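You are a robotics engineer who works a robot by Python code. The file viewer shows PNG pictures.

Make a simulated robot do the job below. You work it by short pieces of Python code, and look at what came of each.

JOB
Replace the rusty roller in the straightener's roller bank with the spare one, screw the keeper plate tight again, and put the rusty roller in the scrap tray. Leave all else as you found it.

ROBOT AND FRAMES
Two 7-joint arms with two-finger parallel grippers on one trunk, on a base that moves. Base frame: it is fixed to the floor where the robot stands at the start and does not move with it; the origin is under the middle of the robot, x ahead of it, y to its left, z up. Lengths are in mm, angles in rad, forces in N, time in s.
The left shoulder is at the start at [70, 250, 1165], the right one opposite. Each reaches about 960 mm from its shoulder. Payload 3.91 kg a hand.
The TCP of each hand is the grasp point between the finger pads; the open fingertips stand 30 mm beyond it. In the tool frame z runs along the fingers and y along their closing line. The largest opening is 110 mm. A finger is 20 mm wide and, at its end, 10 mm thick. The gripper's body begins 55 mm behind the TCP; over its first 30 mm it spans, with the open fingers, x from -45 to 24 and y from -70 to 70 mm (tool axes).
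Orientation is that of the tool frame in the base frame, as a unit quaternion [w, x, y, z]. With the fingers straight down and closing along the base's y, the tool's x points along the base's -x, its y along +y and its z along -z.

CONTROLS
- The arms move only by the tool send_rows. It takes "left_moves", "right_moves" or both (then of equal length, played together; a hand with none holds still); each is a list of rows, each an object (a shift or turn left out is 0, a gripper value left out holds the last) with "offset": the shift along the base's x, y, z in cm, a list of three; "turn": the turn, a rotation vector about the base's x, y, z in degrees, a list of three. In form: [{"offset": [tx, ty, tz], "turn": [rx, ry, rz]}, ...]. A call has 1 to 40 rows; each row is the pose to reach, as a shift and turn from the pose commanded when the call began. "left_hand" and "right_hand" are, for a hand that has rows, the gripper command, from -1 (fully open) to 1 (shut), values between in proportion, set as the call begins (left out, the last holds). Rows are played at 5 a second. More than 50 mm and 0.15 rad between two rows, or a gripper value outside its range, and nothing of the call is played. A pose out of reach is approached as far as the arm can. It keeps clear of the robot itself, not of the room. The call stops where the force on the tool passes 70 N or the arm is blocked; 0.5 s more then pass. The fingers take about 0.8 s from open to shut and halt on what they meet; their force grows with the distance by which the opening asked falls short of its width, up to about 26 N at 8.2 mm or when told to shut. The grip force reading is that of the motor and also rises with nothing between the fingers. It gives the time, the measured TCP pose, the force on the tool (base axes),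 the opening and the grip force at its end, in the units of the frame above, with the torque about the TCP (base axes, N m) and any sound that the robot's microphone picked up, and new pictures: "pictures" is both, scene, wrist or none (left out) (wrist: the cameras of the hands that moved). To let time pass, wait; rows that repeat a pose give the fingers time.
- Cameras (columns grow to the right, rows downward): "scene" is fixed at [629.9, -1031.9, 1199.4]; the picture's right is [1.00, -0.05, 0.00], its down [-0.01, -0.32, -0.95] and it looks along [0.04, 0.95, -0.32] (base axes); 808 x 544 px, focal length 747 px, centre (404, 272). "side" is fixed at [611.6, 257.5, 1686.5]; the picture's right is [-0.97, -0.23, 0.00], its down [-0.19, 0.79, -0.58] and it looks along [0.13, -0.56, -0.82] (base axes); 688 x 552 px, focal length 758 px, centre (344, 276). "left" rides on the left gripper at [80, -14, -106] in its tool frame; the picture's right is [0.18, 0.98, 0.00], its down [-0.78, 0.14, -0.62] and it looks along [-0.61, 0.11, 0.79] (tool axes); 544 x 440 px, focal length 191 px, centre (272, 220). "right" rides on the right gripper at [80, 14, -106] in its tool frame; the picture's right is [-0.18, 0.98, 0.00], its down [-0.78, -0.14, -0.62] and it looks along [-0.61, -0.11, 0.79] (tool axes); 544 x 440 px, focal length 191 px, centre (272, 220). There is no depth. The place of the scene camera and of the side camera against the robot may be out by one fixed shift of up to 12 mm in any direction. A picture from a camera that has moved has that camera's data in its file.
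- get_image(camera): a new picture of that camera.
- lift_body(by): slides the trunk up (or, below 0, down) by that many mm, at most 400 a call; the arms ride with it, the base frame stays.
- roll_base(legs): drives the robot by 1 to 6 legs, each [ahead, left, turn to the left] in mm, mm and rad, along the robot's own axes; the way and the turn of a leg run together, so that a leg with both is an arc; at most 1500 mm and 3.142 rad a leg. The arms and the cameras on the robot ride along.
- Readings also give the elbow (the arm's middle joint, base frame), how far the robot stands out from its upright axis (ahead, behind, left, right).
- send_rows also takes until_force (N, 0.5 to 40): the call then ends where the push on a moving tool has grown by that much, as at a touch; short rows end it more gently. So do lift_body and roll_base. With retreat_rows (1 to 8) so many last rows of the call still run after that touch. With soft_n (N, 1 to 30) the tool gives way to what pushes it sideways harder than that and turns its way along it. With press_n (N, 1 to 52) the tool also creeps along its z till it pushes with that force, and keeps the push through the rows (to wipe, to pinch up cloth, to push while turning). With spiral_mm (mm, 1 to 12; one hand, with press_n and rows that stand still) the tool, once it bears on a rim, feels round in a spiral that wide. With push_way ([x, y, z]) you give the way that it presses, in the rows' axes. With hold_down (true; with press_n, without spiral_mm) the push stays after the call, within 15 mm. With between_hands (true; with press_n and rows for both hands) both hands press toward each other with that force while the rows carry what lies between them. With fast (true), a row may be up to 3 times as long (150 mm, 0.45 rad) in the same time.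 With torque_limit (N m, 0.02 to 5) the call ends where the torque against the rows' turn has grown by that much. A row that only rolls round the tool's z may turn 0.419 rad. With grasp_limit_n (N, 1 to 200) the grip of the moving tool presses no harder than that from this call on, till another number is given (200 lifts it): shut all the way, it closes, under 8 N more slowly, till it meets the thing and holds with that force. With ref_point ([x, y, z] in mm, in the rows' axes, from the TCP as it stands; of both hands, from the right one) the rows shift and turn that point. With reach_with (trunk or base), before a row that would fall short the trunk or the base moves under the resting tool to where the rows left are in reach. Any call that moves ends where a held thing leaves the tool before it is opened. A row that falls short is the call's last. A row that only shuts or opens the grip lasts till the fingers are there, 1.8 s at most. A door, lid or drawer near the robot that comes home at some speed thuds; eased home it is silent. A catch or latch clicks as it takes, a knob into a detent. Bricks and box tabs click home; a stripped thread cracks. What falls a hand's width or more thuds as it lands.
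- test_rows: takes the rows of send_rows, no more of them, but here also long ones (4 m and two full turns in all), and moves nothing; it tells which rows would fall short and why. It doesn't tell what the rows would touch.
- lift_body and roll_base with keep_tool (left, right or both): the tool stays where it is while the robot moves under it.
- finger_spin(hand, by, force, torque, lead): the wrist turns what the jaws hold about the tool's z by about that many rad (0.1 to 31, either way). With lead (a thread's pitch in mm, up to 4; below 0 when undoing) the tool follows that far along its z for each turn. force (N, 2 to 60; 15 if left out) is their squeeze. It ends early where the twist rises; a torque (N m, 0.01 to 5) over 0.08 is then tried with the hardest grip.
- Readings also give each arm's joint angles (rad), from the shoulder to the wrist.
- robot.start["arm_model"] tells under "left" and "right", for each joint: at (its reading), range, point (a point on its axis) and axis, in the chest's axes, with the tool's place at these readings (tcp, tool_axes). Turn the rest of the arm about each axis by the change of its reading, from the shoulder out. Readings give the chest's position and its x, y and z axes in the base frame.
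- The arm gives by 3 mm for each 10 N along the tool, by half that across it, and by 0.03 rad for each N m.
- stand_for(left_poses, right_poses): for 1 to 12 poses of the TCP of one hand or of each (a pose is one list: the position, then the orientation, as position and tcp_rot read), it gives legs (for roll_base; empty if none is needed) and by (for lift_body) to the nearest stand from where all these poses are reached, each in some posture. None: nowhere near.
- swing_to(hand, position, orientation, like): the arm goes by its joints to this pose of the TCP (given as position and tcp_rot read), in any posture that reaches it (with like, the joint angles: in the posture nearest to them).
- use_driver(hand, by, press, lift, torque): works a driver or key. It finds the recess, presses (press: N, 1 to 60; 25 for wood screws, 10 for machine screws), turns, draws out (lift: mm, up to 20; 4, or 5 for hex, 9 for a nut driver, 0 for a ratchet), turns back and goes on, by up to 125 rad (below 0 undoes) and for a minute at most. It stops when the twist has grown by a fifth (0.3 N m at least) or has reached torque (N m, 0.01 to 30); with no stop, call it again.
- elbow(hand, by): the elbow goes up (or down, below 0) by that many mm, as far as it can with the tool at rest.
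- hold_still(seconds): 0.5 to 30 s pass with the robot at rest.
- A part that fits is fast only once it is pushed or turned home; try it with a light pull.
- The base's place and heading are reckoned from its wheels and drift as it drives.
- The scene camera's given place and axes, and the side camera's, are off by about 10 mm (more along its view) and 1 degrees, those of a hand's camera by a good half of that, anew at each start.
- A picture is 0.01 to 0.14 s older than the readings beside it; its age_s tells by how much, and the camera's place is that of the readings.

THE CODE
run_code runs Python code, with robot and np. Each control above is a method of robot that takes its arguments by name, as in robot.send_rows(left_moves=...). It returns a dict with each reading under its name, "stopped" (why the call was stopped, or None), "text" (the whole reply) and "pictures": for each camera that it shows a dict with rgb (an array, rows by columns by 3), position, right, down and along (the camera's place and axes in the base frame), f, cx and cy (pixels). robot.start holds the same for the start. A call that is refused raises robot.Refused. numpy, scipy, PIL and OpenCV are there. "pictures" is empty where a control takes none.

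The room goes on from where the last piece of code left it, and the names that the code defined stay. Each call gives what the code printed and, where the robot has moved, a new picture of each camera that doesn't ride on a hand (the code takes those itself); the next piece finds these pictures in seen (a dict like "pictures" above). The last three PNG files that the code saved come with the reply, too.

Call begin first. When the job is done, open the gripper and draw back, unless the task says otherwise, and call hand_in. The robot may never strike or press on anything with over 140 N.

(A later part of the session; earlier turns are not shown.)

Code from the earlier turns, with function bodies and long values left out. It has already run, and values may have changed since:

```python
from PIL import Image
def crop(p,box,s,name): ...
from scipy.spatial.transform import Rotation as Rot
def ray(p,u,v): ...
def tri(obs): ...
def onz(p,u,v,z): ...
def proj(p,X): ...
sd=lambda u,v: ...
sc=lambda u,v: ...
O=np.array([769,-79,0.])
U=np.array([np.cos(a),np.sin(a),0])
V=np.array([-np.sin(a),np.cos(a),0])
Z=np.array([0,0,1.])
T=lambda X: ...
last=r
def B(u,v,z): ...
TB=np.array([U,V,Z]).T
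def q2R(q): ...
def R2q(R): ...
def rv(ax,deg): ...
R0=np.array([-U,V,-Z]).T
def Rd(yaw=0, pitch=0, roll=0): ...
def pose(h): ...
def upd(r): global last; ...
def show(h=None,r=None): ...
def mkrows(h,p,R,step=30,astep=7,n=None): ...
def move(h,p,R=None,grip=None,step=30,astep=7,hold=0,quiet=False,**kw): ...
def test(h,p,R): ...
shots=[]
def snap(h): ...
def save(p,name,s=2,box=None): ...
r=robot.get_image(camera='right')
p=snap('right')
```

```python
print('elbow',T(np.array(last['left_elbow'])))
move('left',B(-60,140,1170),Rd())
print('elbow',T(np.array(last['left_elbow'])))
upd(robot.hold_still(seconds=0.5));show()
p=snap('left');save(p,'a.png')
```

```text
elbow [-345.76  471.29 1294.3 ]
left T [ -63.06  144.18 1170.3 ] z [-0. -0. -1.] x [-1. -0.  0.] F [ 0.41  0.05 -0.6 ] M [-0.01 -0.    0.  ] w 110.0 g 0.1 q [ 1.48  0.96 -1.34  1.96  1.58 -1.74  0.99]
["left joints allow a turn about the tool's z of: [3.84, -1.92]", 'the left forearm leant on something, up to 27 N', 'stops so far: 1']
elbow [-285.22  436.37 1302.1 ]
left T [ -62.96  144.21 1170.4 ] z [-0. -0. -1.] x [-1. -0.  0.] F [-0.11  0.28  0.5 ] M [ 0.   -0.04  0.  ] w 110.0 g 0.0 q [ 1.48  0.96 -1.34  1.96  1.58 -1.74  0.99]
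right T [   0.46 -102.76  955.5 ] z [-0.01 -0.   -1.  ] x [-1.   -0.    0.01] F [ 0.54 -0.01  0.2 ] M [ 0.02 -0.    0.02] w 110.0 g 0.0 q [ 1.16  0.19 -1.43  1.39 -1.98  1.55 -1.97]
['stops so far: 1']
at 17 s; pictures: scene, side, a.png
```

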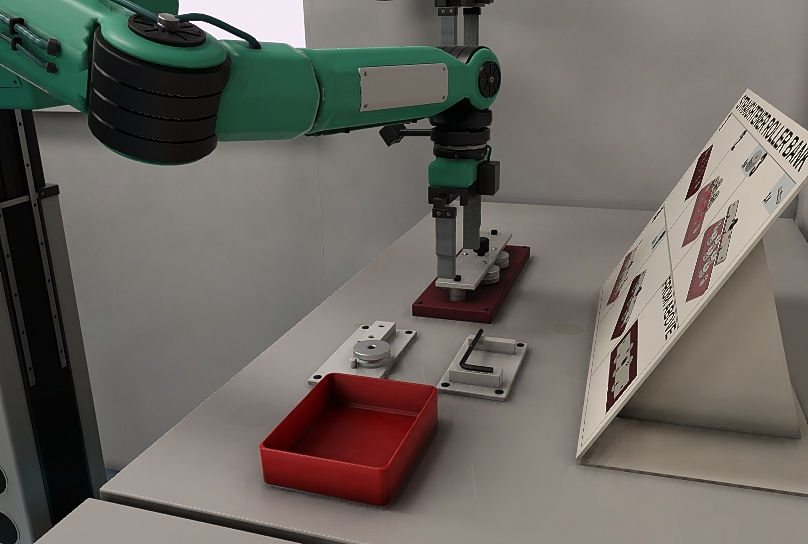

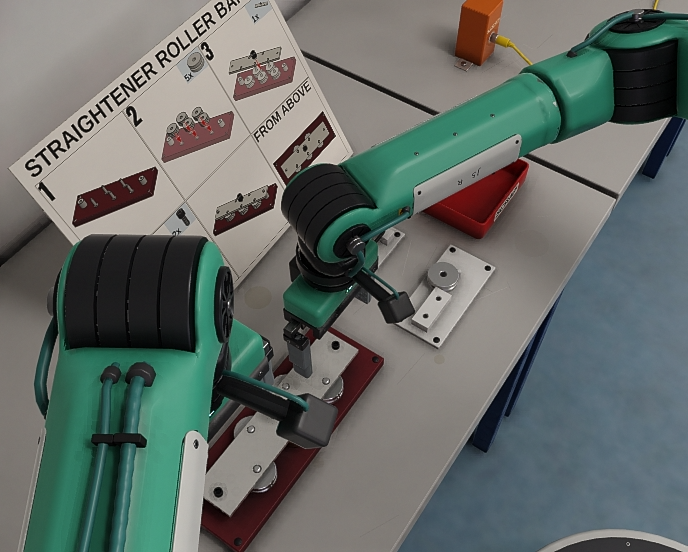

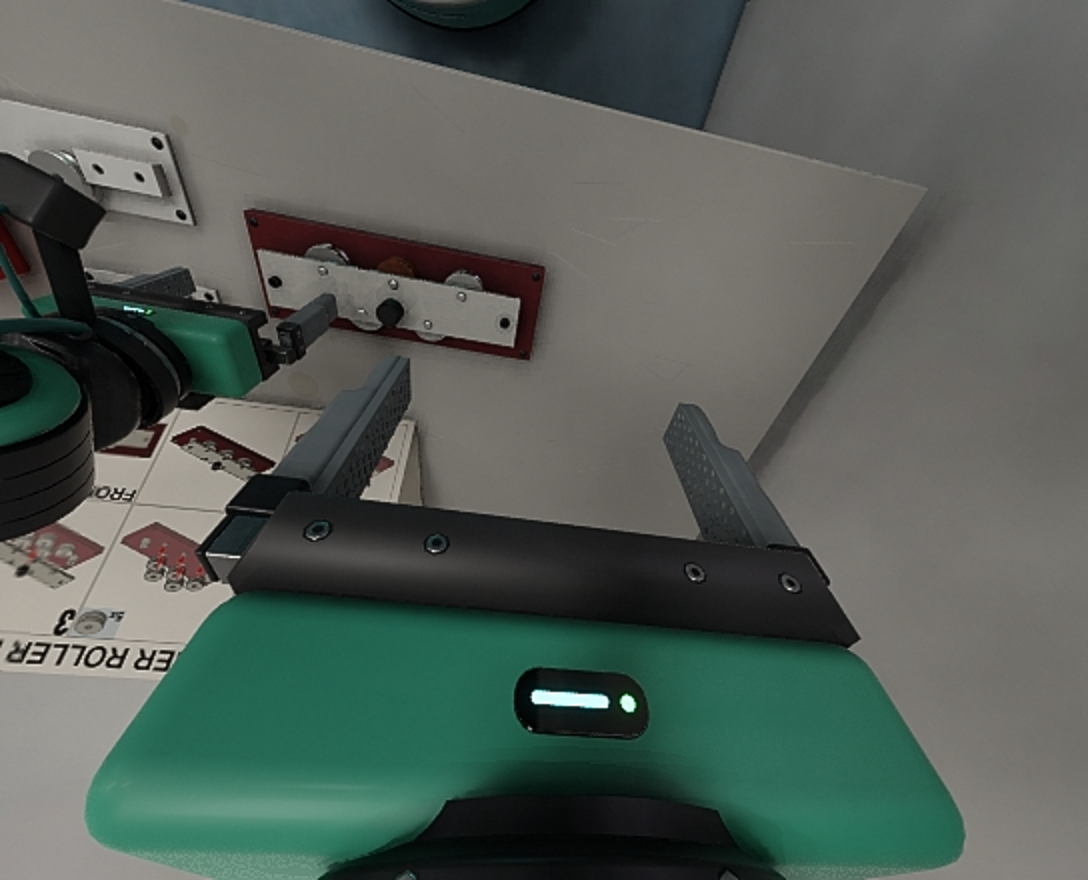

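```python
class Halt(Exception):pass
def chk(r,h=None,allow=False):
    if 'leant' in r['text'] or (r.get('stopped') and not allow):
        show(h,r);raise Halt(r.get('stopped'))
def move(h,p,R=None,grip=None,step=30,astep=7,hold=1,quiet=False,allow=False,**kw):
    if R is None:R=pose(h)[1]
    rows=mkrows(h,p,R,step,astep);rows+= [rows[-1]]*hold
    a={h+'_moves':rows}
    if grip is not None:a[h+'_hand']=grip
    r=upd(robot.send_rows(**a,**kw));chk(r,h,allow)
    if not quiet:show(h)
    return r
def settle(t=0.5):
    r=upd(robot.hold_still(seconds=t));chk(r);return r
cal=[]
views=[(0,-107,985,0,0,0),(20,0,985,0,0,0),(0,-20,985,40,0,0),(10,-150,985,-35,0,0),(-20,-200,985,0,-20,0),(20,-230,975,0,15,0),(20,-250,975,45,0,0),(30,-230,975,85,0,0),(0,-120,985,85,0,0),(20,-200,985,0,0,20),(20,-200,985,0,0,-20),(40,-200,1060,0,0,0)]
for u,v,z,y,pi,ro in views:
    R=Rd(y,pi,ro)
    t=test('right',B(u,v,z),R)
    if 'every row' not in t: print('skip',u,v,z,y,t);continue
    move('right',B(u,v,z),R,quiet=True);p1=pose('right')[0];settle();print(T(pose('right')[0]),T(p1),T(np.array(last['right_elbow'])))
    cal.append(snap('right'))
def sheet(ps,name,cols=3,s=1):
    W,H=int(544*s),int(440*s);rows=(len(ps)+cols-1)//cols
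    im=Image.new('RGB',(W*cols,H*rows))
    for i,p in enumerate(ps): im.paste(Image.fromarray(p['rgb'] if isinstance(p,dict) else p).resize((W,H)),((i%cols)*W,(i//cols)*H))
    im.save(name)
sheet(cal,'a.png')
```

```text
[  -1.49 -108.01  985.3 ] [  -1.54 -108.45  985.2 ] [-161.59 -447.43 1177.3 ]
[ 20.4   -2.35 982.8 ] [ 20.38  -2.03 982.7 ] [-149.77 -333.95 1191.  ]
[  0.12 -19.56 985.2 ] [  0.04 -19.37 985.2 ] [-147.29 -362.46 1195.8 ]
[  11.19 -149.41  984.1 ] [  11.13 -149.54  984.  ] [-171.82 -477.7  1167.6 ]
[ -19.55 -201.06  986.2 ] [ -19.75 -201.35  986.2 ] [-175.17 -503.3  1169.8 ]
[  19.31 -230.28  975.3 ] [  19.32 -230.59  975.3 ] [-202.83 -559.87 1172.3 ]
[  19.55 -249.89  973.8 ] [  19.53 -250.11  974.  ] [-191.3  -557.27 1200.  ]
skip 30 -230 975 85 right hand would fall short: row 2, 3, 4, 5, 6 (row 2: joint 7 at its end (1 is at the shoulder); short by 3.0 mm and 0.087 rad; another posture of the arm reaches the last pose; with reach_with the robot looks for a place from which the rows are in reach)
skip 0 -120 985 85 right hand would fall short: row 3, 4, 5, 6 (row 3: joint 7 at its end (1 is at the shoulder); short by 24.0 mm and 0.122 rad; another posture of the arm reaches the last pose; with reach_with the robot looks for a place from which the rows are in reach)
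[  19.77 -199.68  986.  ] [  19.64 -199.62  986.  ] [-207.31 -562.99 1160.8 ]
[  20.2 -200.8  985.8] [  20.32 -200.54  985.8 ] [-154.84 -466.69 1211.  ]
[  39.08 -200.3  1058.2 ] [  39.13 -200.17 1058.6 ] [-163.6  -514.18 1227.3 ]
at 39 s; pictures: scene, side, a.png
```

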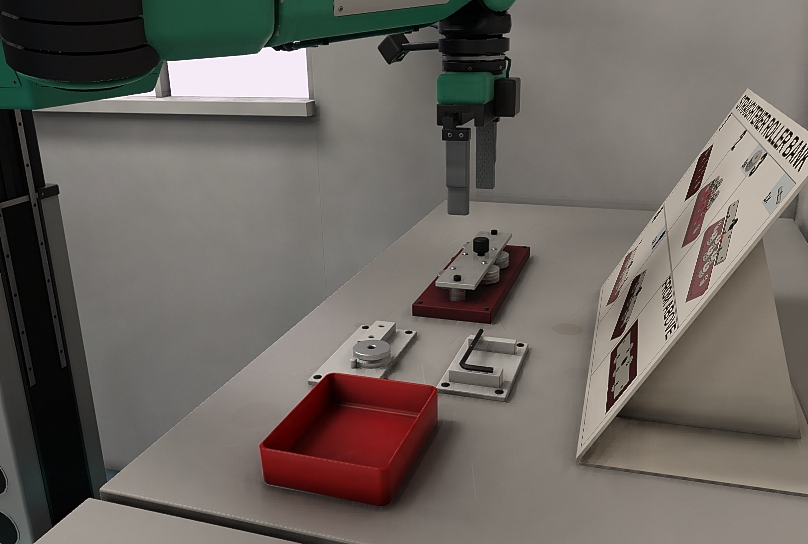

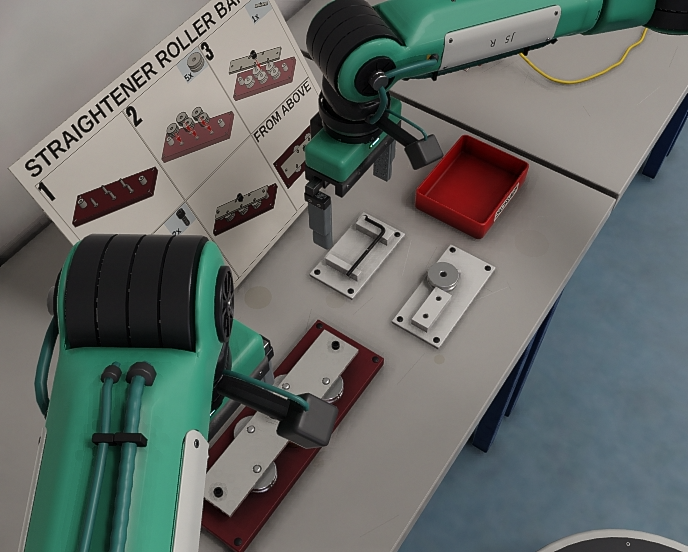

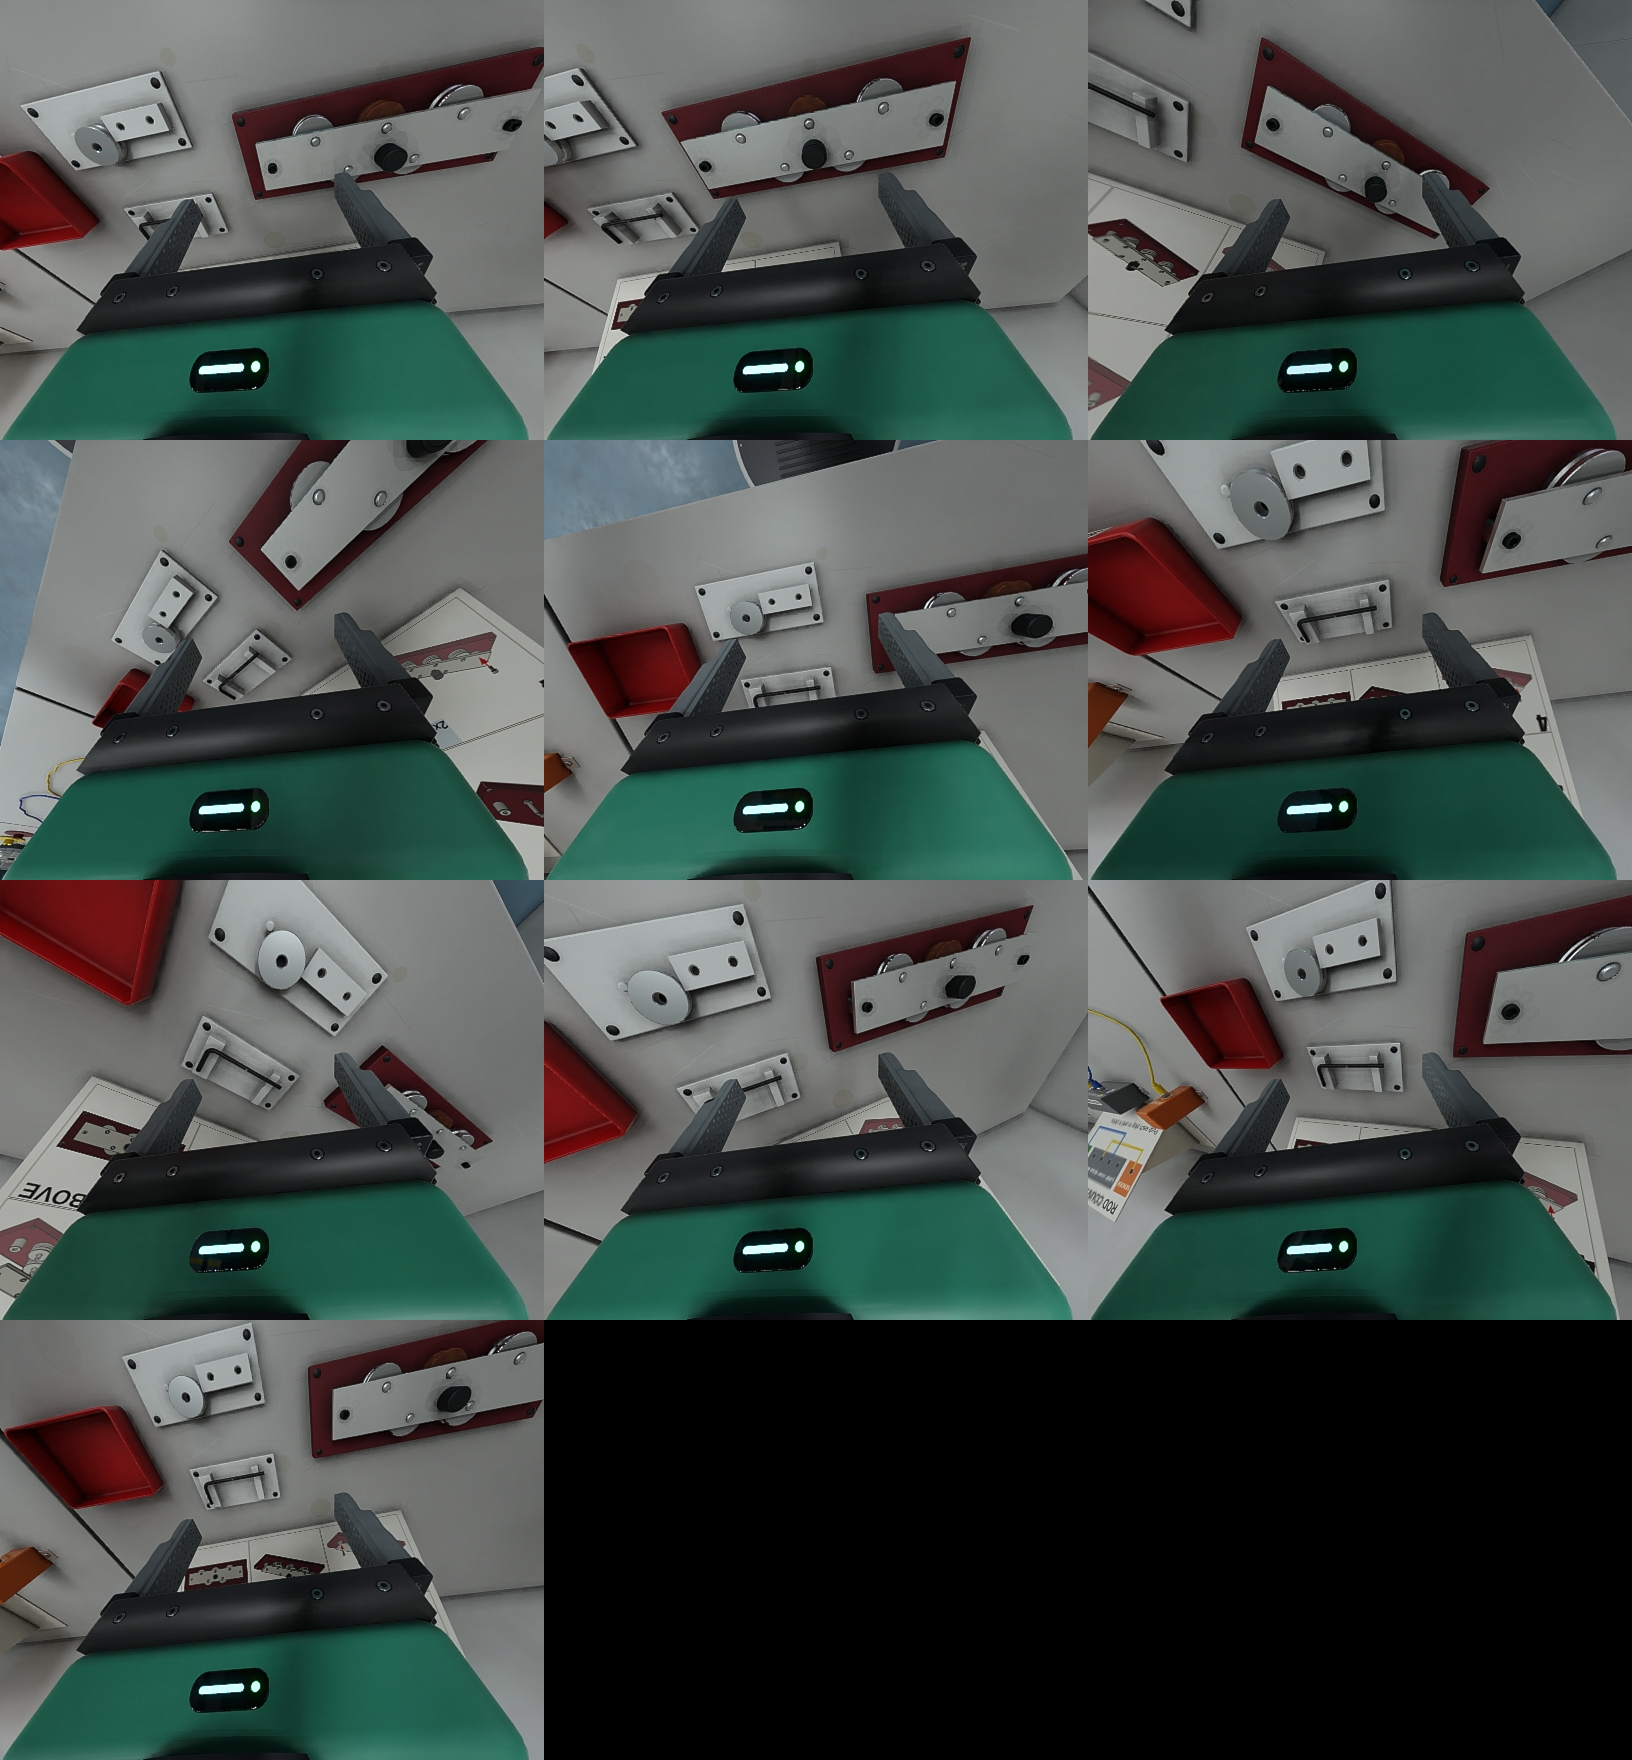

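```python
import cv2
from scipy.optimize import least_squares
from scipy import ndimage as ndi
L={'sb1':(-85.6,-334.6,868),'sb2':(-85.8,-201.3,868),'sb3':(-32.6,-201.6,868),'sb4':(-32.6,-334.6,868),
'kb1':(42.1,-315.2,869),'kb2':(95,-201.7,869),'kb3':(42.1,-201.7,869),'kb4':(95,-315.2,869),
'h1':(-59.5,-249.4,879),'h2':(-59.5,-217.3,879),'sR':(-.4,-107,905),'sL':(-.4,107.7,906)}
L={k:B(*v) for k,v in L.items()}
def blobs(p,th=0.55):
    g=p['rgb'].astype(float).max(2)
    G=cv2.resize(g,None,fx=4,fy=4,interpolation=cv2.INTER_CUBIC)
    bg=cv2.resize(cv2.morphologyEx(g,cv2.MORPH_CLOSE,np.ones((21,21))),None,fx=4,fy=4)
    m=ndi.binary_fill_holes((G<bg*th)&(bg>90)) if False else ((G<bg*th)&(bg>90))
    n,lab,st,ce=cv2.connectedComponentsWithStats(m.astype(np.uint8))
    out=[]
    for i in range(1,n):
        if 8*16<st[i,4]<300*16:
            x,y,w,h_=st[i,:4];mm=(lab[y:y+h_,x:x+w]==i).astype(np.uint8)
            c=max(cv2.findContours(mm,cv2.RETR_EXTERNAL,cv2.CHAIN_APPROX_NONE)[0],key=len)
            hull=cv2.convexHull(c);M=cv2.moments(hull)
            if len(c)<8 or M['m00']==0:continue
            e=cv2.fitEllipse(c)
            if min(e[1])/max(e[1])<0.5 or cv2.contourArea(c)/M['m00']<0.88:continue
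            out.append(((x+M['m10']/M['m00']+.5)/4,(y+M['m01']/M['m00']+.5)/4,M['m00']/16))
    return np.array(out)
def mount(p):
    Rc=np.array([p['right'],p['down'],p['along']]).T
    return p['tR'].T@(np.array(p['position'])-p['tp']),p['tR'].T@Rc
for p in cal[:3]: print(mount(p)[0],mount(p)[1].ravel())
def orth(M):
    u,s,vt=np.linalg.svd(M);return u@vt
M0={'right':(np.mean([mount(p)[0] for p in cal],0),orth(np.mean([mount(p)[1] for p in cal],0)))}
CAL={'right':np.zeros(8),'left':np.zeros(8)}
def cam(p,c=None):
    h=p['h'];c=CAL[h] if c is None else c
    t,R=M0[h];R=R@Rot.from_rotvec(c[3:6]).as_matrix();t=t+c[:3]
    Rw=p['tR']@R
    return dict(rgb=p['rgb'],position=p['tp']+p['tR']@t,right=Rw[:,0],down=Rw[:,1],along=Rw[:,2],f=191.3+c[6],cx=272.,cy=220.,k=c[7])
def proj(p,X):
    d=np.array(X)-np.array(p['position']);z=d@np.array(p['along'])
    x=(d@np.array(p['right']))/z;y=(d@np.array(p['down']))/z;s=1+p.get('k',0)*(x*x+y*y)
    return np.stack([p['cx']+p['f']*x*s,p['cy']+p['f']*y*s],-1)
def ray(p,u,v):
    xd=(u-p['cx'])/p['f'];yd=(v-p['cy'])/p['f'];x,y=xd,yd
    for i in range(10):
        s=1+p.get('k',0)*(x*x+y*y);x,y=xd/s,yd/s
    d=np.array(p['along'])+np.array(p['right'])*x+np.array(p['down'])*y
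    return np.array(p['position'],float),d/np.linalg.norm(d)
for p in cal:p['bl']=blobs(p)
ims=[]
for p in cal:
    im=p['rgb'].copy()
    for b in p['bl']:cv2.circle(im,(int(b[0]),int(b[1])),7,(0,255,0),1)
    for k,X in L.items():
        q=proj(cam(p),X);cv2.circle(im,(int(q[0]),int(q[1])),2,(255,0,255),-1)
    ims.append(im)
sheet(ims,'a.png')
```

```text
[  81.01   12.27 -105.36] [-0.18 -0.78 -0.6   0.98 -0.14 -0.11 -0.   -0.61  0.79]
[  78.18   15.46 -106.41] [-0.18 -0.78 -0.6   0.98 -0.14 -0.11 -0.   -0.61  0.79]
[  80.61   12.77 -105.34] [-0.18 -0.78 -0.61  0.98 -0.14 -0.11 -0.   -0.62  0.79]
at 39 s; pictures: a.png
```

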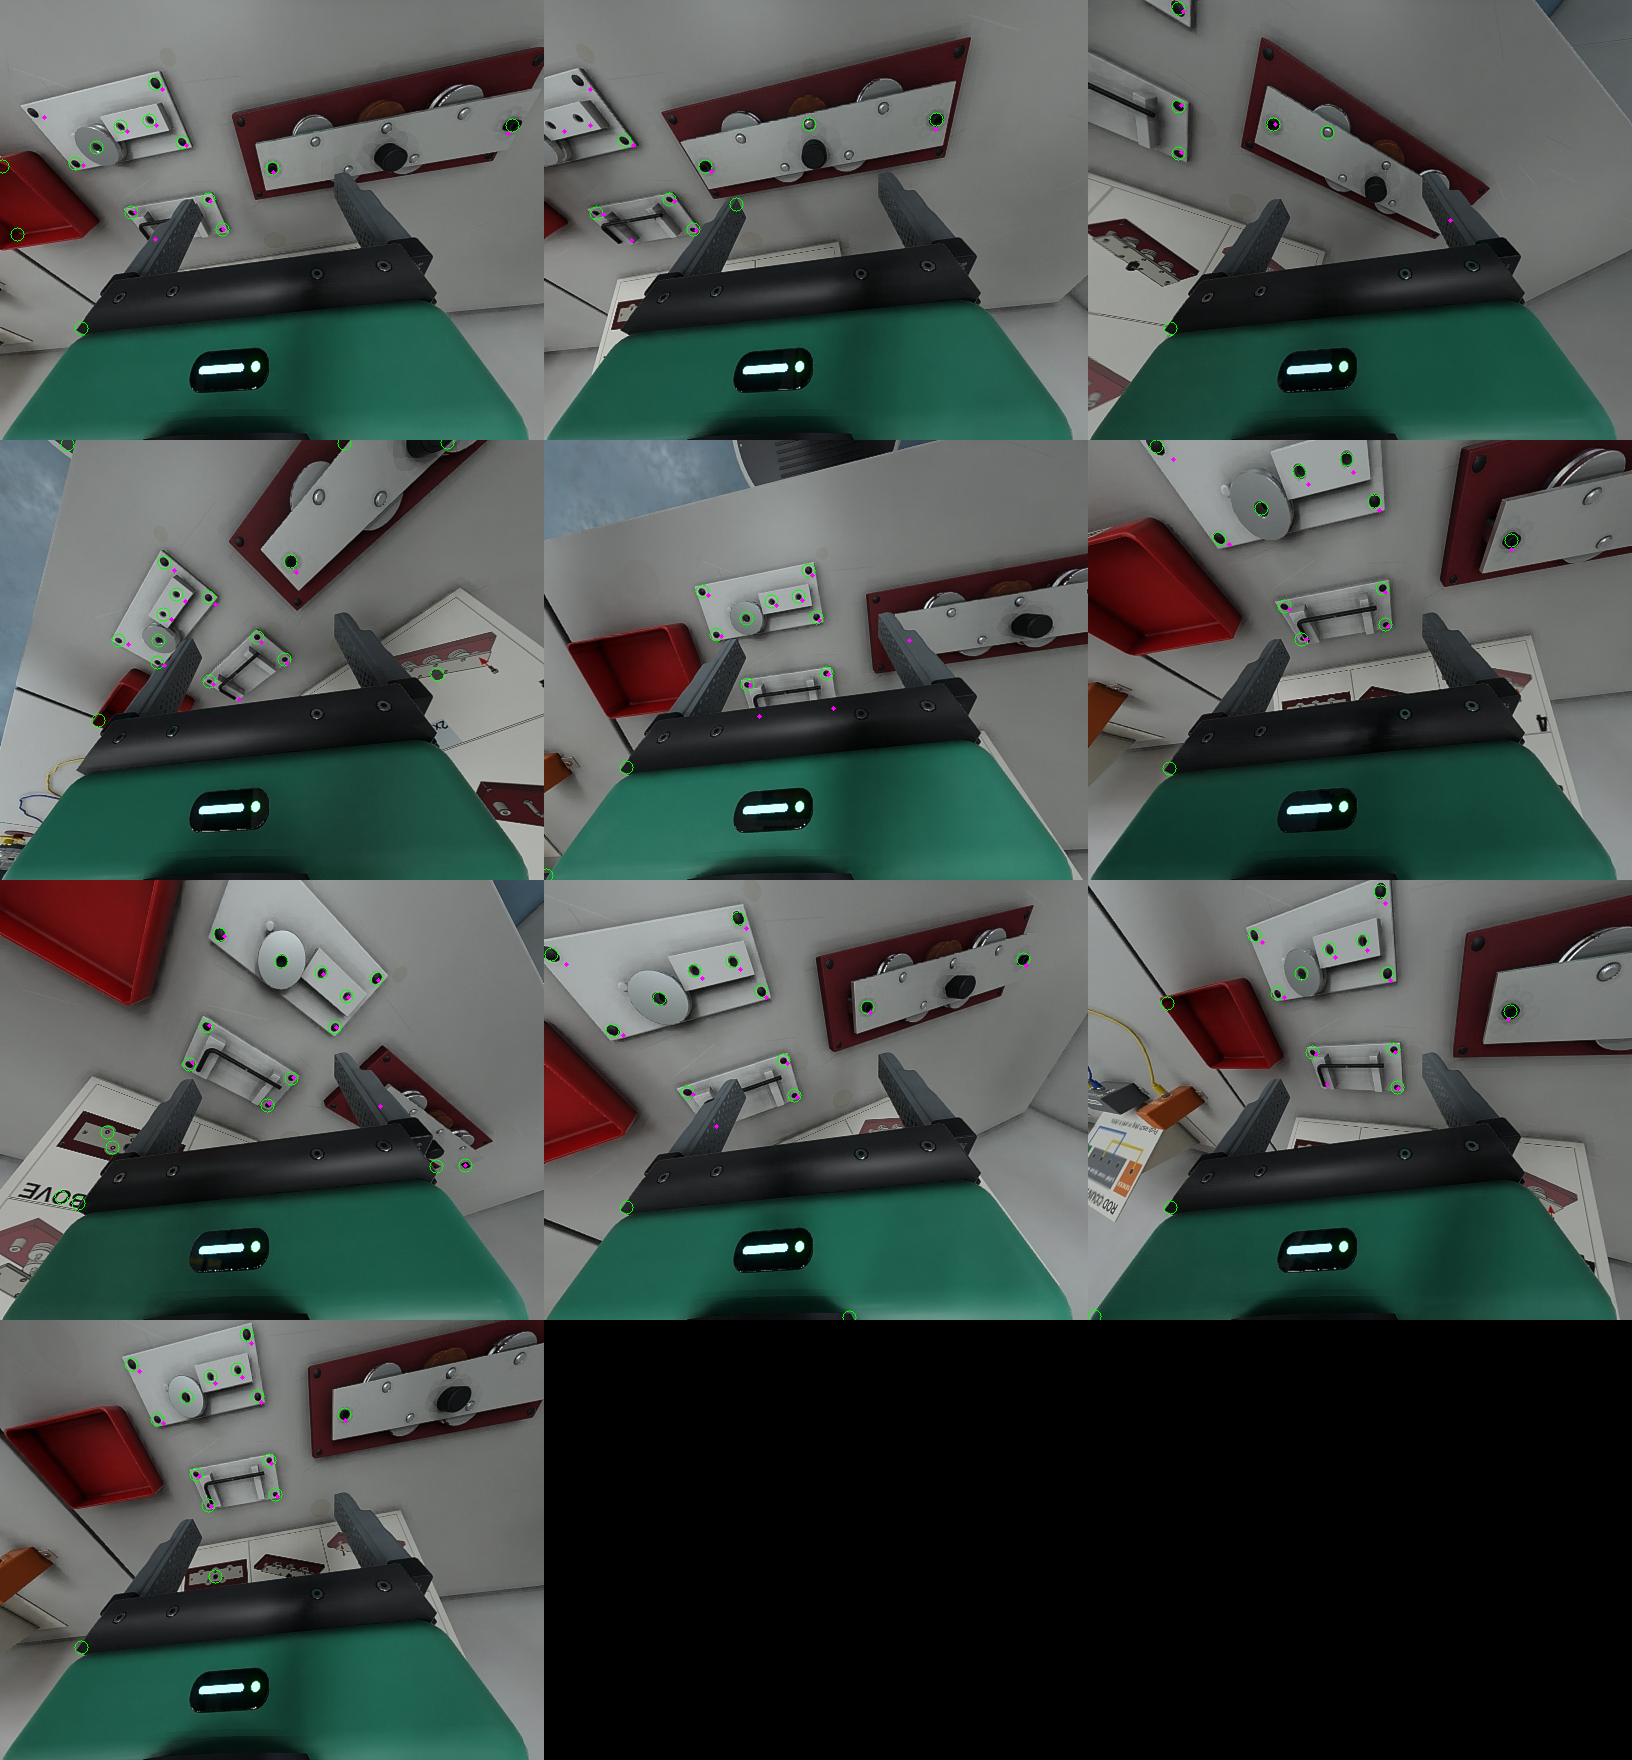

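```python
for p in cal: print(mount(p)[0],Rot.from_matrix(M0['right'][1].T@mount(p)[1]).as_rotvec()*1000)
def campose_tool(p):
    t,R=M0[p['h']];Rc=orth(np.array([p['right'],p['down'],p['along']]).T)
    tR=Rc@R.T;return np.array(p['position'])-tR@t,tR
def assoc(ps,L,tol):
    ob=[]
    for i,p in enumerate(ps):
        if len(p['bl'])==0:continue
        for k,X in L.items():
            if k=='kb4':continue
            q=proj(cam(p),X);d=np.linalg.norm(p['bl'][:,:2]-q,axis=1);j=d.argmin()
            if d[j]<tol and 6<p['bl'][j,0]<538 and p['bl'][j,1]>6:ob.append((i,k,p['bl'][j,:2]))
    return ob
def ba(ps,ob,L,h,mix,free=(0,1,2,3,4,5),fixL=False):
    keys=sorted({k for _,k,_ in ob});qs=[]
    for p in ps:
        q=dict(p);t2,R2=campose_tool(p)
        q['tp']=p['tp']*(1-mix)+t2*mix;q['tR']=orth(p['tR']*(1-mix)+R2*mix);qs.append(q)
    nf=len(free)
    def f(x):
        c=np.zeros(8);c[list(free)]=x[:nf];cs=[cam(q,c) for q in qs]
        X=dict(zip(keys,x[nf:].reshape(-1,3))) if not fixL else L
        return np.concatenate([proj(cs[i],X[k])-uv for i,k,uv in ob])
    x0=np.concatenate([np.zeros(nf)]+([] if fixL else [L[k] for k in keys]))
    s=least_squares(f,x0,loss='soft_l1',f_scale=0.7,x_scale='jac')
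    c=np.zeros(8);c[list(free)]=s.x[:nf]
    return c,(dict(zip(keys,s.x[nf:].reshape(-1,3))) if not fixL else L),s.fun.reshape(-1,2)
ob=assoc(cal,L,16);print(len(ob))
for mix in (0,.5,1):
    for free in (range(6),range(8)):
        c,X,res=ba(cal,ob,L,'right',mix,tuple(free));print(mix,c[:3],c[3:6]*1000,c[6],c[7]*100,np.sqrt((res**2).mean()),np.median(abs(res)))
for k in X:print(k,T(X[k]))
```

```text
[  81.01   12.27 -105.36] [0.89 0.33 0.57]
[  78.18   15.46 -106.41] [ 0.64 -0.11  0.22]
[  80.61   12.77 -105.34] [-1.41  2.06 -1.38]
[  80.17   13.16 -107.07] [-1.94  0.08  0.17]
[  81.51   14.26 -105.03] [-0.8   1.   -1.11]
[  81.25   13.71 -105.91] [ 1.36 -0.4   0.72]
[  81.56   16.08 -104.17] [-1.51 -2.9   0.56]
[  79.48   12.38 -104.52] [ 1.84  1.63 -0.07]
[  81.21   15.26 -104.74] [ 2.36 -0.51  0.72]
[  79.8    13.51 -104.84] [-1.43 -1.18 -0.39]
85
0 [-3.52  8.18  2.47] [2.22 0.17 3.03] 0.0 0.0 0.5168171683269023 0.2942436034191829
0 [-2.74  9.12  0.13] [ 6.02 -3.08  3.08] 2.0015460558129954 0.6724689468089331 0.5029351592317888 0.30748780147133914
0.5 [-4.    7.34  3.13] [ 6.43 -0.42  8.35] 0.0 0.0 0.32144716927977063 0.20420711127637503
0.5 [-3.75  7.64  2.49] [ 7.39 -1.51  8.24] 0.7655598535886473 0.11518251652160719 0.3175952809196705 0.20589941586790417
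1 [-4.53  6.7   3.67] [10.82 -1.58 12.72] 0.0 0.0 0.5089605455393225 0.3092492134121869
1 [-4.58  6.45  4.29] [ 9.47 -0.74 12.62] -0.1459718991873847 -0.2867421216135582 0.5036698281654602 0.3126024543717456
h1 [ -64.4  -244.02  876.89]
h2 [ -64.11 -212.27  876.33]
kb1 [  38.01 -309.87  866.21]
kb2 [  93.16 -197.19  865.  ]
kb3 [  39.09 -196.85  865.21]
sL [ -1.15 118.21 899.52]
sR [  -2.84 -101.31  901.64]
sb1 [ -92.25 -330.31  864.39]
sb2 [ -90.87 -195.81  865.35]
sb3 [ -36.98 -196.44  865.67]
sb4 [ -37.78 -329.21  866.82]
at 39 s; pictures: none, as the robot has not moved
```

```python
def fuse(p):
    if 'fused' not in p:
        t2,R2=campose_tool(p);p['tp_raw']=p['tp'];p['tR_raw']=p['tR']
        p['tp']=(p['tp']+t2)/2;p['tR']=orth(p['tR']+R2);p['fused']=1
    return p
# nominal mount from the task text, refined by mean
M0['right']=(np.array([80.3,14,-105.6]),M0['right'][1])
for p in cal:fuse(p)
def ba2(ps,ob,L,hs,extra=None,sig=0.25):
    keys=sorted({k for _,k,_ in ob});n=len(ps);nh=len(hs)
    def unpack(x):
        cs={h:np.r_[x[6*j:6*j+6]*[1,1,1,1e-3,1e-3,1e-3],0,0] for j,h in enumerate(hs)}
        d=x[6*nh:6*nh+6*n].reshape(n,6);X=dict(zip(keys,x[6*nh+6*n:].reshape(-1,3)));return cs,d,X
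    def f(x):
        cs,d,X=unpack(x);cm=[]
        for p,e in zip(ps,d):
            q=dict(p);q['tp']=p['tp']+e[:3];q['tR']=Rot.from_rotvec(e[3:]*1e-3).as_matrix()@p['tR'];cm.append(cam(q,cs[p['h']]))
        r=[(proj(cm[i],X[k])-uv)/sig for i,k,uv in ob]+[(d/[.55,.55,.55,1.2,1.2,1.2]).ravel()]
        if extra:r.append(extra(cs,X))
        return np.concatenate(r)
    x0=np.concatenate([CAL[h][:6]*[1,1,1,1e3,1e3,1e3] for h in hs]+[np.zeros(6*n)]+[L[k] for k in keys])
    s=least_squares(f,x0,loss='soft_l1',f_scale=2)
    cov=np.linalg.inv(s.jac.T@s.jac);sd_=np.sqrt(np.diag(cov))
    return unpack(s.x),s.fun[:2*len(ob)].reshape(-1,2)*sig,sd_
(cs,d,X),res,sd_=ba2(cal,ob,L,['right'])
print(cs['right'][:3],cs['right'][3:6]*1e3,sd_[:6],np.sqrt((res**2).mean()))
for k in X:print(k,T(X[k]))
CAL['right']=cs['right']
def toolcam(h):
    return cam(dict(h=h,tp=np.zeros(3),tR=np.eye(3),rgb=None))
def overlay(p,box,s,name,pts=[],lines=[],gain=1,gamma=1,grid=0):
    a=p['rgb'][box[1]:box[3],box[0]:box[2]].astype(float)
    a=np.clip(255*(a*gain/255)**gamma,0,255).astype(np.uint8)
    a=np.ascontiguousarray(np.array(Image.fromarray(a).resize((a.shape[1]*s,a.shape[0]*s),Image.BICUBIC)))
    f=lambda q:(int(round((q[0]-box[0])*s-.5)),int(round((q[1]-box[1])*s-.5)))
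    for q in pts:cv2.circle(a,f(q),2,(255,0,255),-1)
    for l in lines:
        for q0,q1 in zip(l[:-1],l[1:]):cv2.line(a,f(q0),f(q1),(0,255,0),1,cv2.LINE_AA)
    if name:Image.fromarray(a).save(name)
    return a
tc=toolcam('right')
lines=[proj(tc,np.array([[10,y,-30],[10,y,30],[-10,y,30],[-10,y,-30]])) for y in (55,-55)]
overlay(cal[9],(150,150,400,260),5,'a.png',lines=lines,gain=1.5)
```

```text
[-3.48  5.93  2.75] [ 7.64  5.   10.11] [0.62 0.62 0.95 1.73 1.98 1.92] 0.06055816489949608
h1 [ -64.16 -244.23  876.62]
h2 [ -64.07 -212.2   876.52]
kb1 [  39.43 -310.15  865.77]
kb2 [  93.68 -196.14  865.65]
kb3 [  39.53 -196.06  865.69]
sL [ -3.32 116.43 902.84]
sR [  -3.49 -100.76  903.14]
sb1 [ -90.97 -330.51  865.16]
sb2 [ -90.77 -195.94  865.71]
sb3 [ -36.71 -196.03  865.67]
sb4 [ -36.74 -330.31  865.57]
at 39 s; pictures: a.png
```

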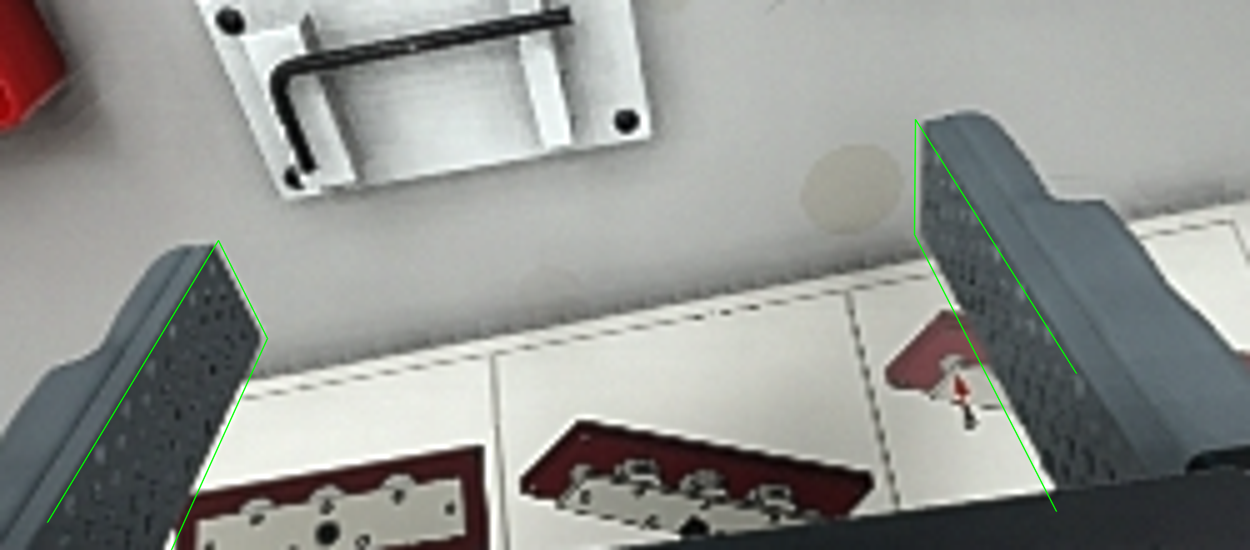

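```python
LM=dict(X)
for p,e in zip(cal,d):
    p['tp']=p['tp']+e[:3];p['tR']=Rot.from_rotvec(e[3:]*1e-3).as_matrix()@p['tR']
def refine(p,LMk=None,tol=4,verbose=True,skip=()):
    fuse(p);p['bl']=blobs(p);Lm={k:v for k,v in (LMk or LM).items() if k not in skip}
    ob=assoc([p],Lm,tol)
    if not ob: 
        print('no landmarks');return p
    def f(e):
        q=dict(p);q['tp']=p['tp']+e[:3];q['tR']=Rot.from_rotvec(e[3:]*1e-3).as_matrix()@p['tR'];c=cam(q)
        return np.concatenate([(proj(c,Lm[k])-uv)/0.15 for _,k,uv in ob]+[e/[.55,.55,.55,1.2,1.2,1.2]])
    s=least_squares(f,np.zeros(6),loss='soft_l1',f_scale=2);e=s.x
    p['tp']=p['tp']+e[:3];p['tR']=Rot.from_rotvec(e[3:]*1e-3).as_matrix()@p['tR']
    if verbose:print('refined',[k for _,k,_ in ob],TB.T@e[:3],'rms',np.round(np.sqrt((s.fun[:2*len(ob)]**2).mean())*.15,2),'tcp',T(p['tp']))
    return p
def ortho(p,u0,u1,v0,v1,z,s=10,grid=5,gamma=1,gain=1,circ=[]):
    # image: up = +u, left = +v
    c=cam(p) if 'h' in p else p
    us=u1-(np.arange(int((u1-u0)*s))+.5)/s;vs=v1-(np.arange(int((v1-v0)*s))+.5)/s
    Xw=O+us[:,None,None]*U+vs[None,:,None]*V+Z*z
    q=proj(c,Xw).astype(np.float32)-.5
    a=cv2.remap(p['rgb'],q[...,0],q[...,1],cv2.INTER_CUBIC)
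    a=np.ascontiguousarray(np.clip(255*(a*float(gain)/255)**gamma,0,255).astype(np.uint8))
    if grid:
        for u in np.arange(np.ceil(u0/grid)*grid,u1,grid):
            y=int((u1-u)*s);cv2.line(a,(0,y),(8,y),(255,255,0),1);cv2.putText(a,'%d'%u,(10,y+4),0,.35,(255,255,0),1)
            for v in np.arange(np.ceil(v0/grid)*grid,v1,grid):
                cv2.circle(a,(int((v1-v)*s),y),1,(0,255,0),-1)
        for v in np.arange(np.ceil(v0/grid)*grid,v1,grid):
            x=int((v1-v)*s);cv2.line(a,(x,0),(x,8),(255,255,0),1);cv2.putText(a,'%d'%v,(x-14,20),0,.35,(255,255,0),1)
    for (u,v,r_) in circ: cv2.circle(a,(int((v1-v)*s*16),int((u1-u)*s*16)),int(r_*s*16),(255,0,255),1,cv2.LINE_AA,4)
    return a
def stack(ims,name,cols=1):
    H=max(i.shape[0] for i in ims);W=max(i.shape[1] for i in ims);rows=(len(ims)+cols-1)//cols
    a=np.zeros((H*rows,W*cols,3),np.uint8)
    for i,m in enumerate(ims):a[(i//cols)*H:(i//cols)*H+m.shape[0],(i%cols)*W:(i%cols)*W+m.shape[1]]=m
    Image.fromarray(a).save(name)
move('right',B(100,-250,990),Rd(0,15),quiet=True)
move('right',B(105,-250,935),Rd(0,15));settle();k1=refine(snap('right'))
move('right',B(60,-250,945),Rd(0,-5));settle();k2=refine(snap('right'))
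save(k1,'a.png')
stack([ortho(p,40,100,-315,-190,882,s=9,gamma=.6) for p in (k1,k2)],'b.png')
```

```text
right T [ 103.04 -246.66  932.9 ] z [ 0.26  0.   -0.97] x [-0.97 -0.   -0.26] F [0.15 0.17 0.3 ] M [-0.01 -0.01 -0.01] w 110.0 g 0.1 q [ 1.17  0.43 -1.46  1.35 -2.13  1.28 -2.17]
["right joints allow a turn about the tool's z of: [5.585, -0.873]", 'stops so far: 1']
refined ['kb1', 'kb2', 'kb3'] [-0.2  -0.02  0.08] rms 0.06 tcp [ 103.11 -247.45  933.09]
right T [  59.91 -251.22  946.5 ] z [-0.08 -0.   -1.  ] x [-1.    0.    0.08] F [0.21 0.29 0.1 ] M [-0.01 -0.03  0.02] w 110.0 g 0.0 q [ 1.19  0.41 -1.42  1.29 -1.84  1.52 -2.27]
["right joints allow a turn about the tool's z of: [5.76, -0.698]", 'stops so far: 1']
refined ['kb1', 'kb2', 'kb3', 'sb3', 'sb4'] [-0.2  -0.25 -0.57] rms 0.05 tcp [  59.71 -250.57  945.7 ]
at 45 s; pictures: scene, side, a.png, b.png
```

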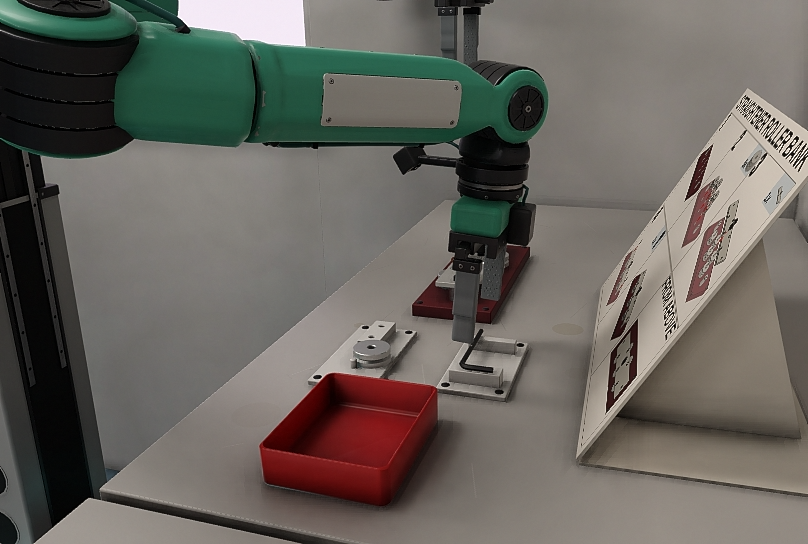

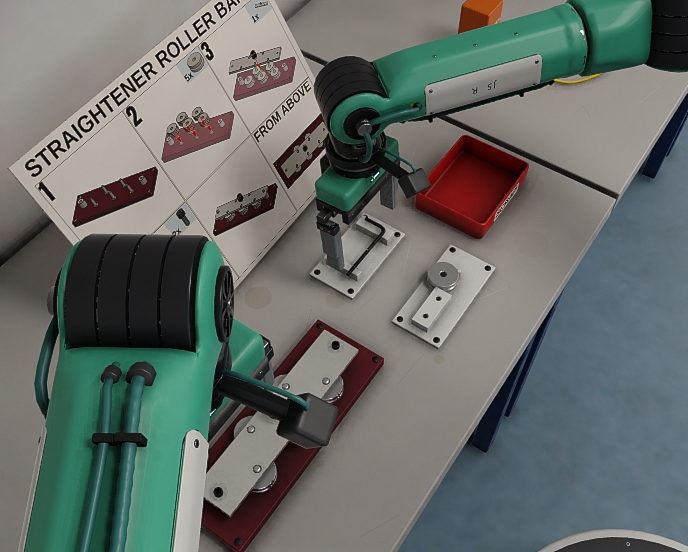

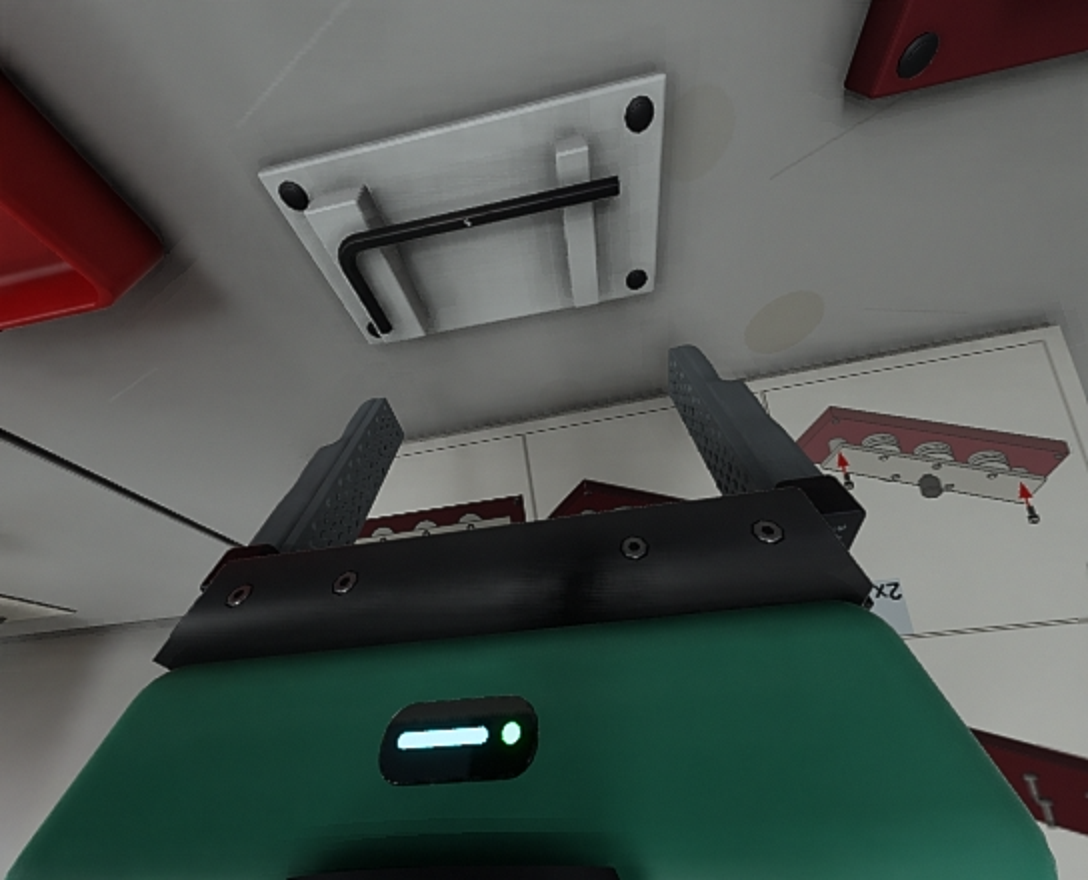

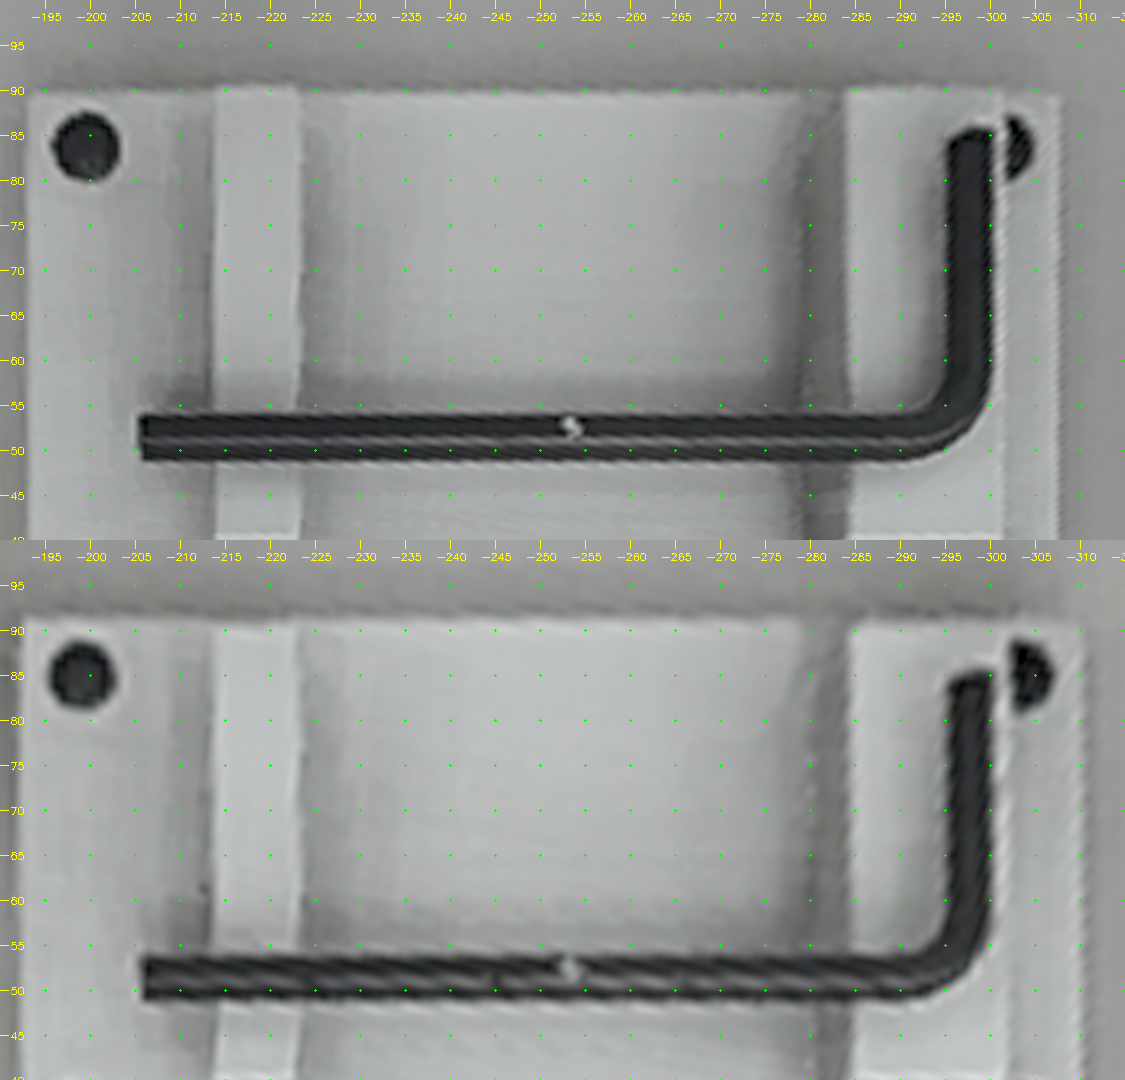

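```python
move('right',B(30,-260,950),Rd(),quiet=True)
move('right',B(5,-265,930),Rd(),quiet=True);settle();s1=refine(snap('right'))
move('right',B(-50,-265,945),Rd(0,-10),quiet=True);settle();s2=refine(snap('right'))
move('right',B(0,-200,985),Rd(),quiet=True)
move('right',B(70,-120,985),Rd(),quiet=True)
move('right',B(70,-120,930),Rd(),quiet=True);settle();s3=refine(snap('right'))
stack([overlay(s1,(130,0,400,190),4,None),overlay(s2,(130,60,400,250),4,None)],'a.png')
save(s3,'b.png')
stack([ortho(s3,-14,7,-111,-90,906,s=30,grid=5,gamma=.6,gain=3),ortho(s1,-75,-20,-305,-250,882,s=11)],'c.png',2)
```

```text
refined ['h1', 'h2', 'kb1', 'kb2', 'sb1', 'sb2', 'sb3', 'sb4'] [ 0.52 -0.03 -0.59] rms 0.05 tcp [   4.19 -264.4   930.02]
refined ['h1', 'h2', 'kb1', 'kb3', 'sR', 'sb1', 'sb2', 'sb4'] [-0.01 -0.6  -0.62] rms 0.06 tcp [ -51.03 -266.91  945.52]
refined ['kb1', 'kb3', 'sb3'] [ 0.01  1.36 -0.54] rms 0.11 tcp [  71.87 -118.6   929.39]
at 53 s; pictures: scene, side, a.png, b.png, c.png
```

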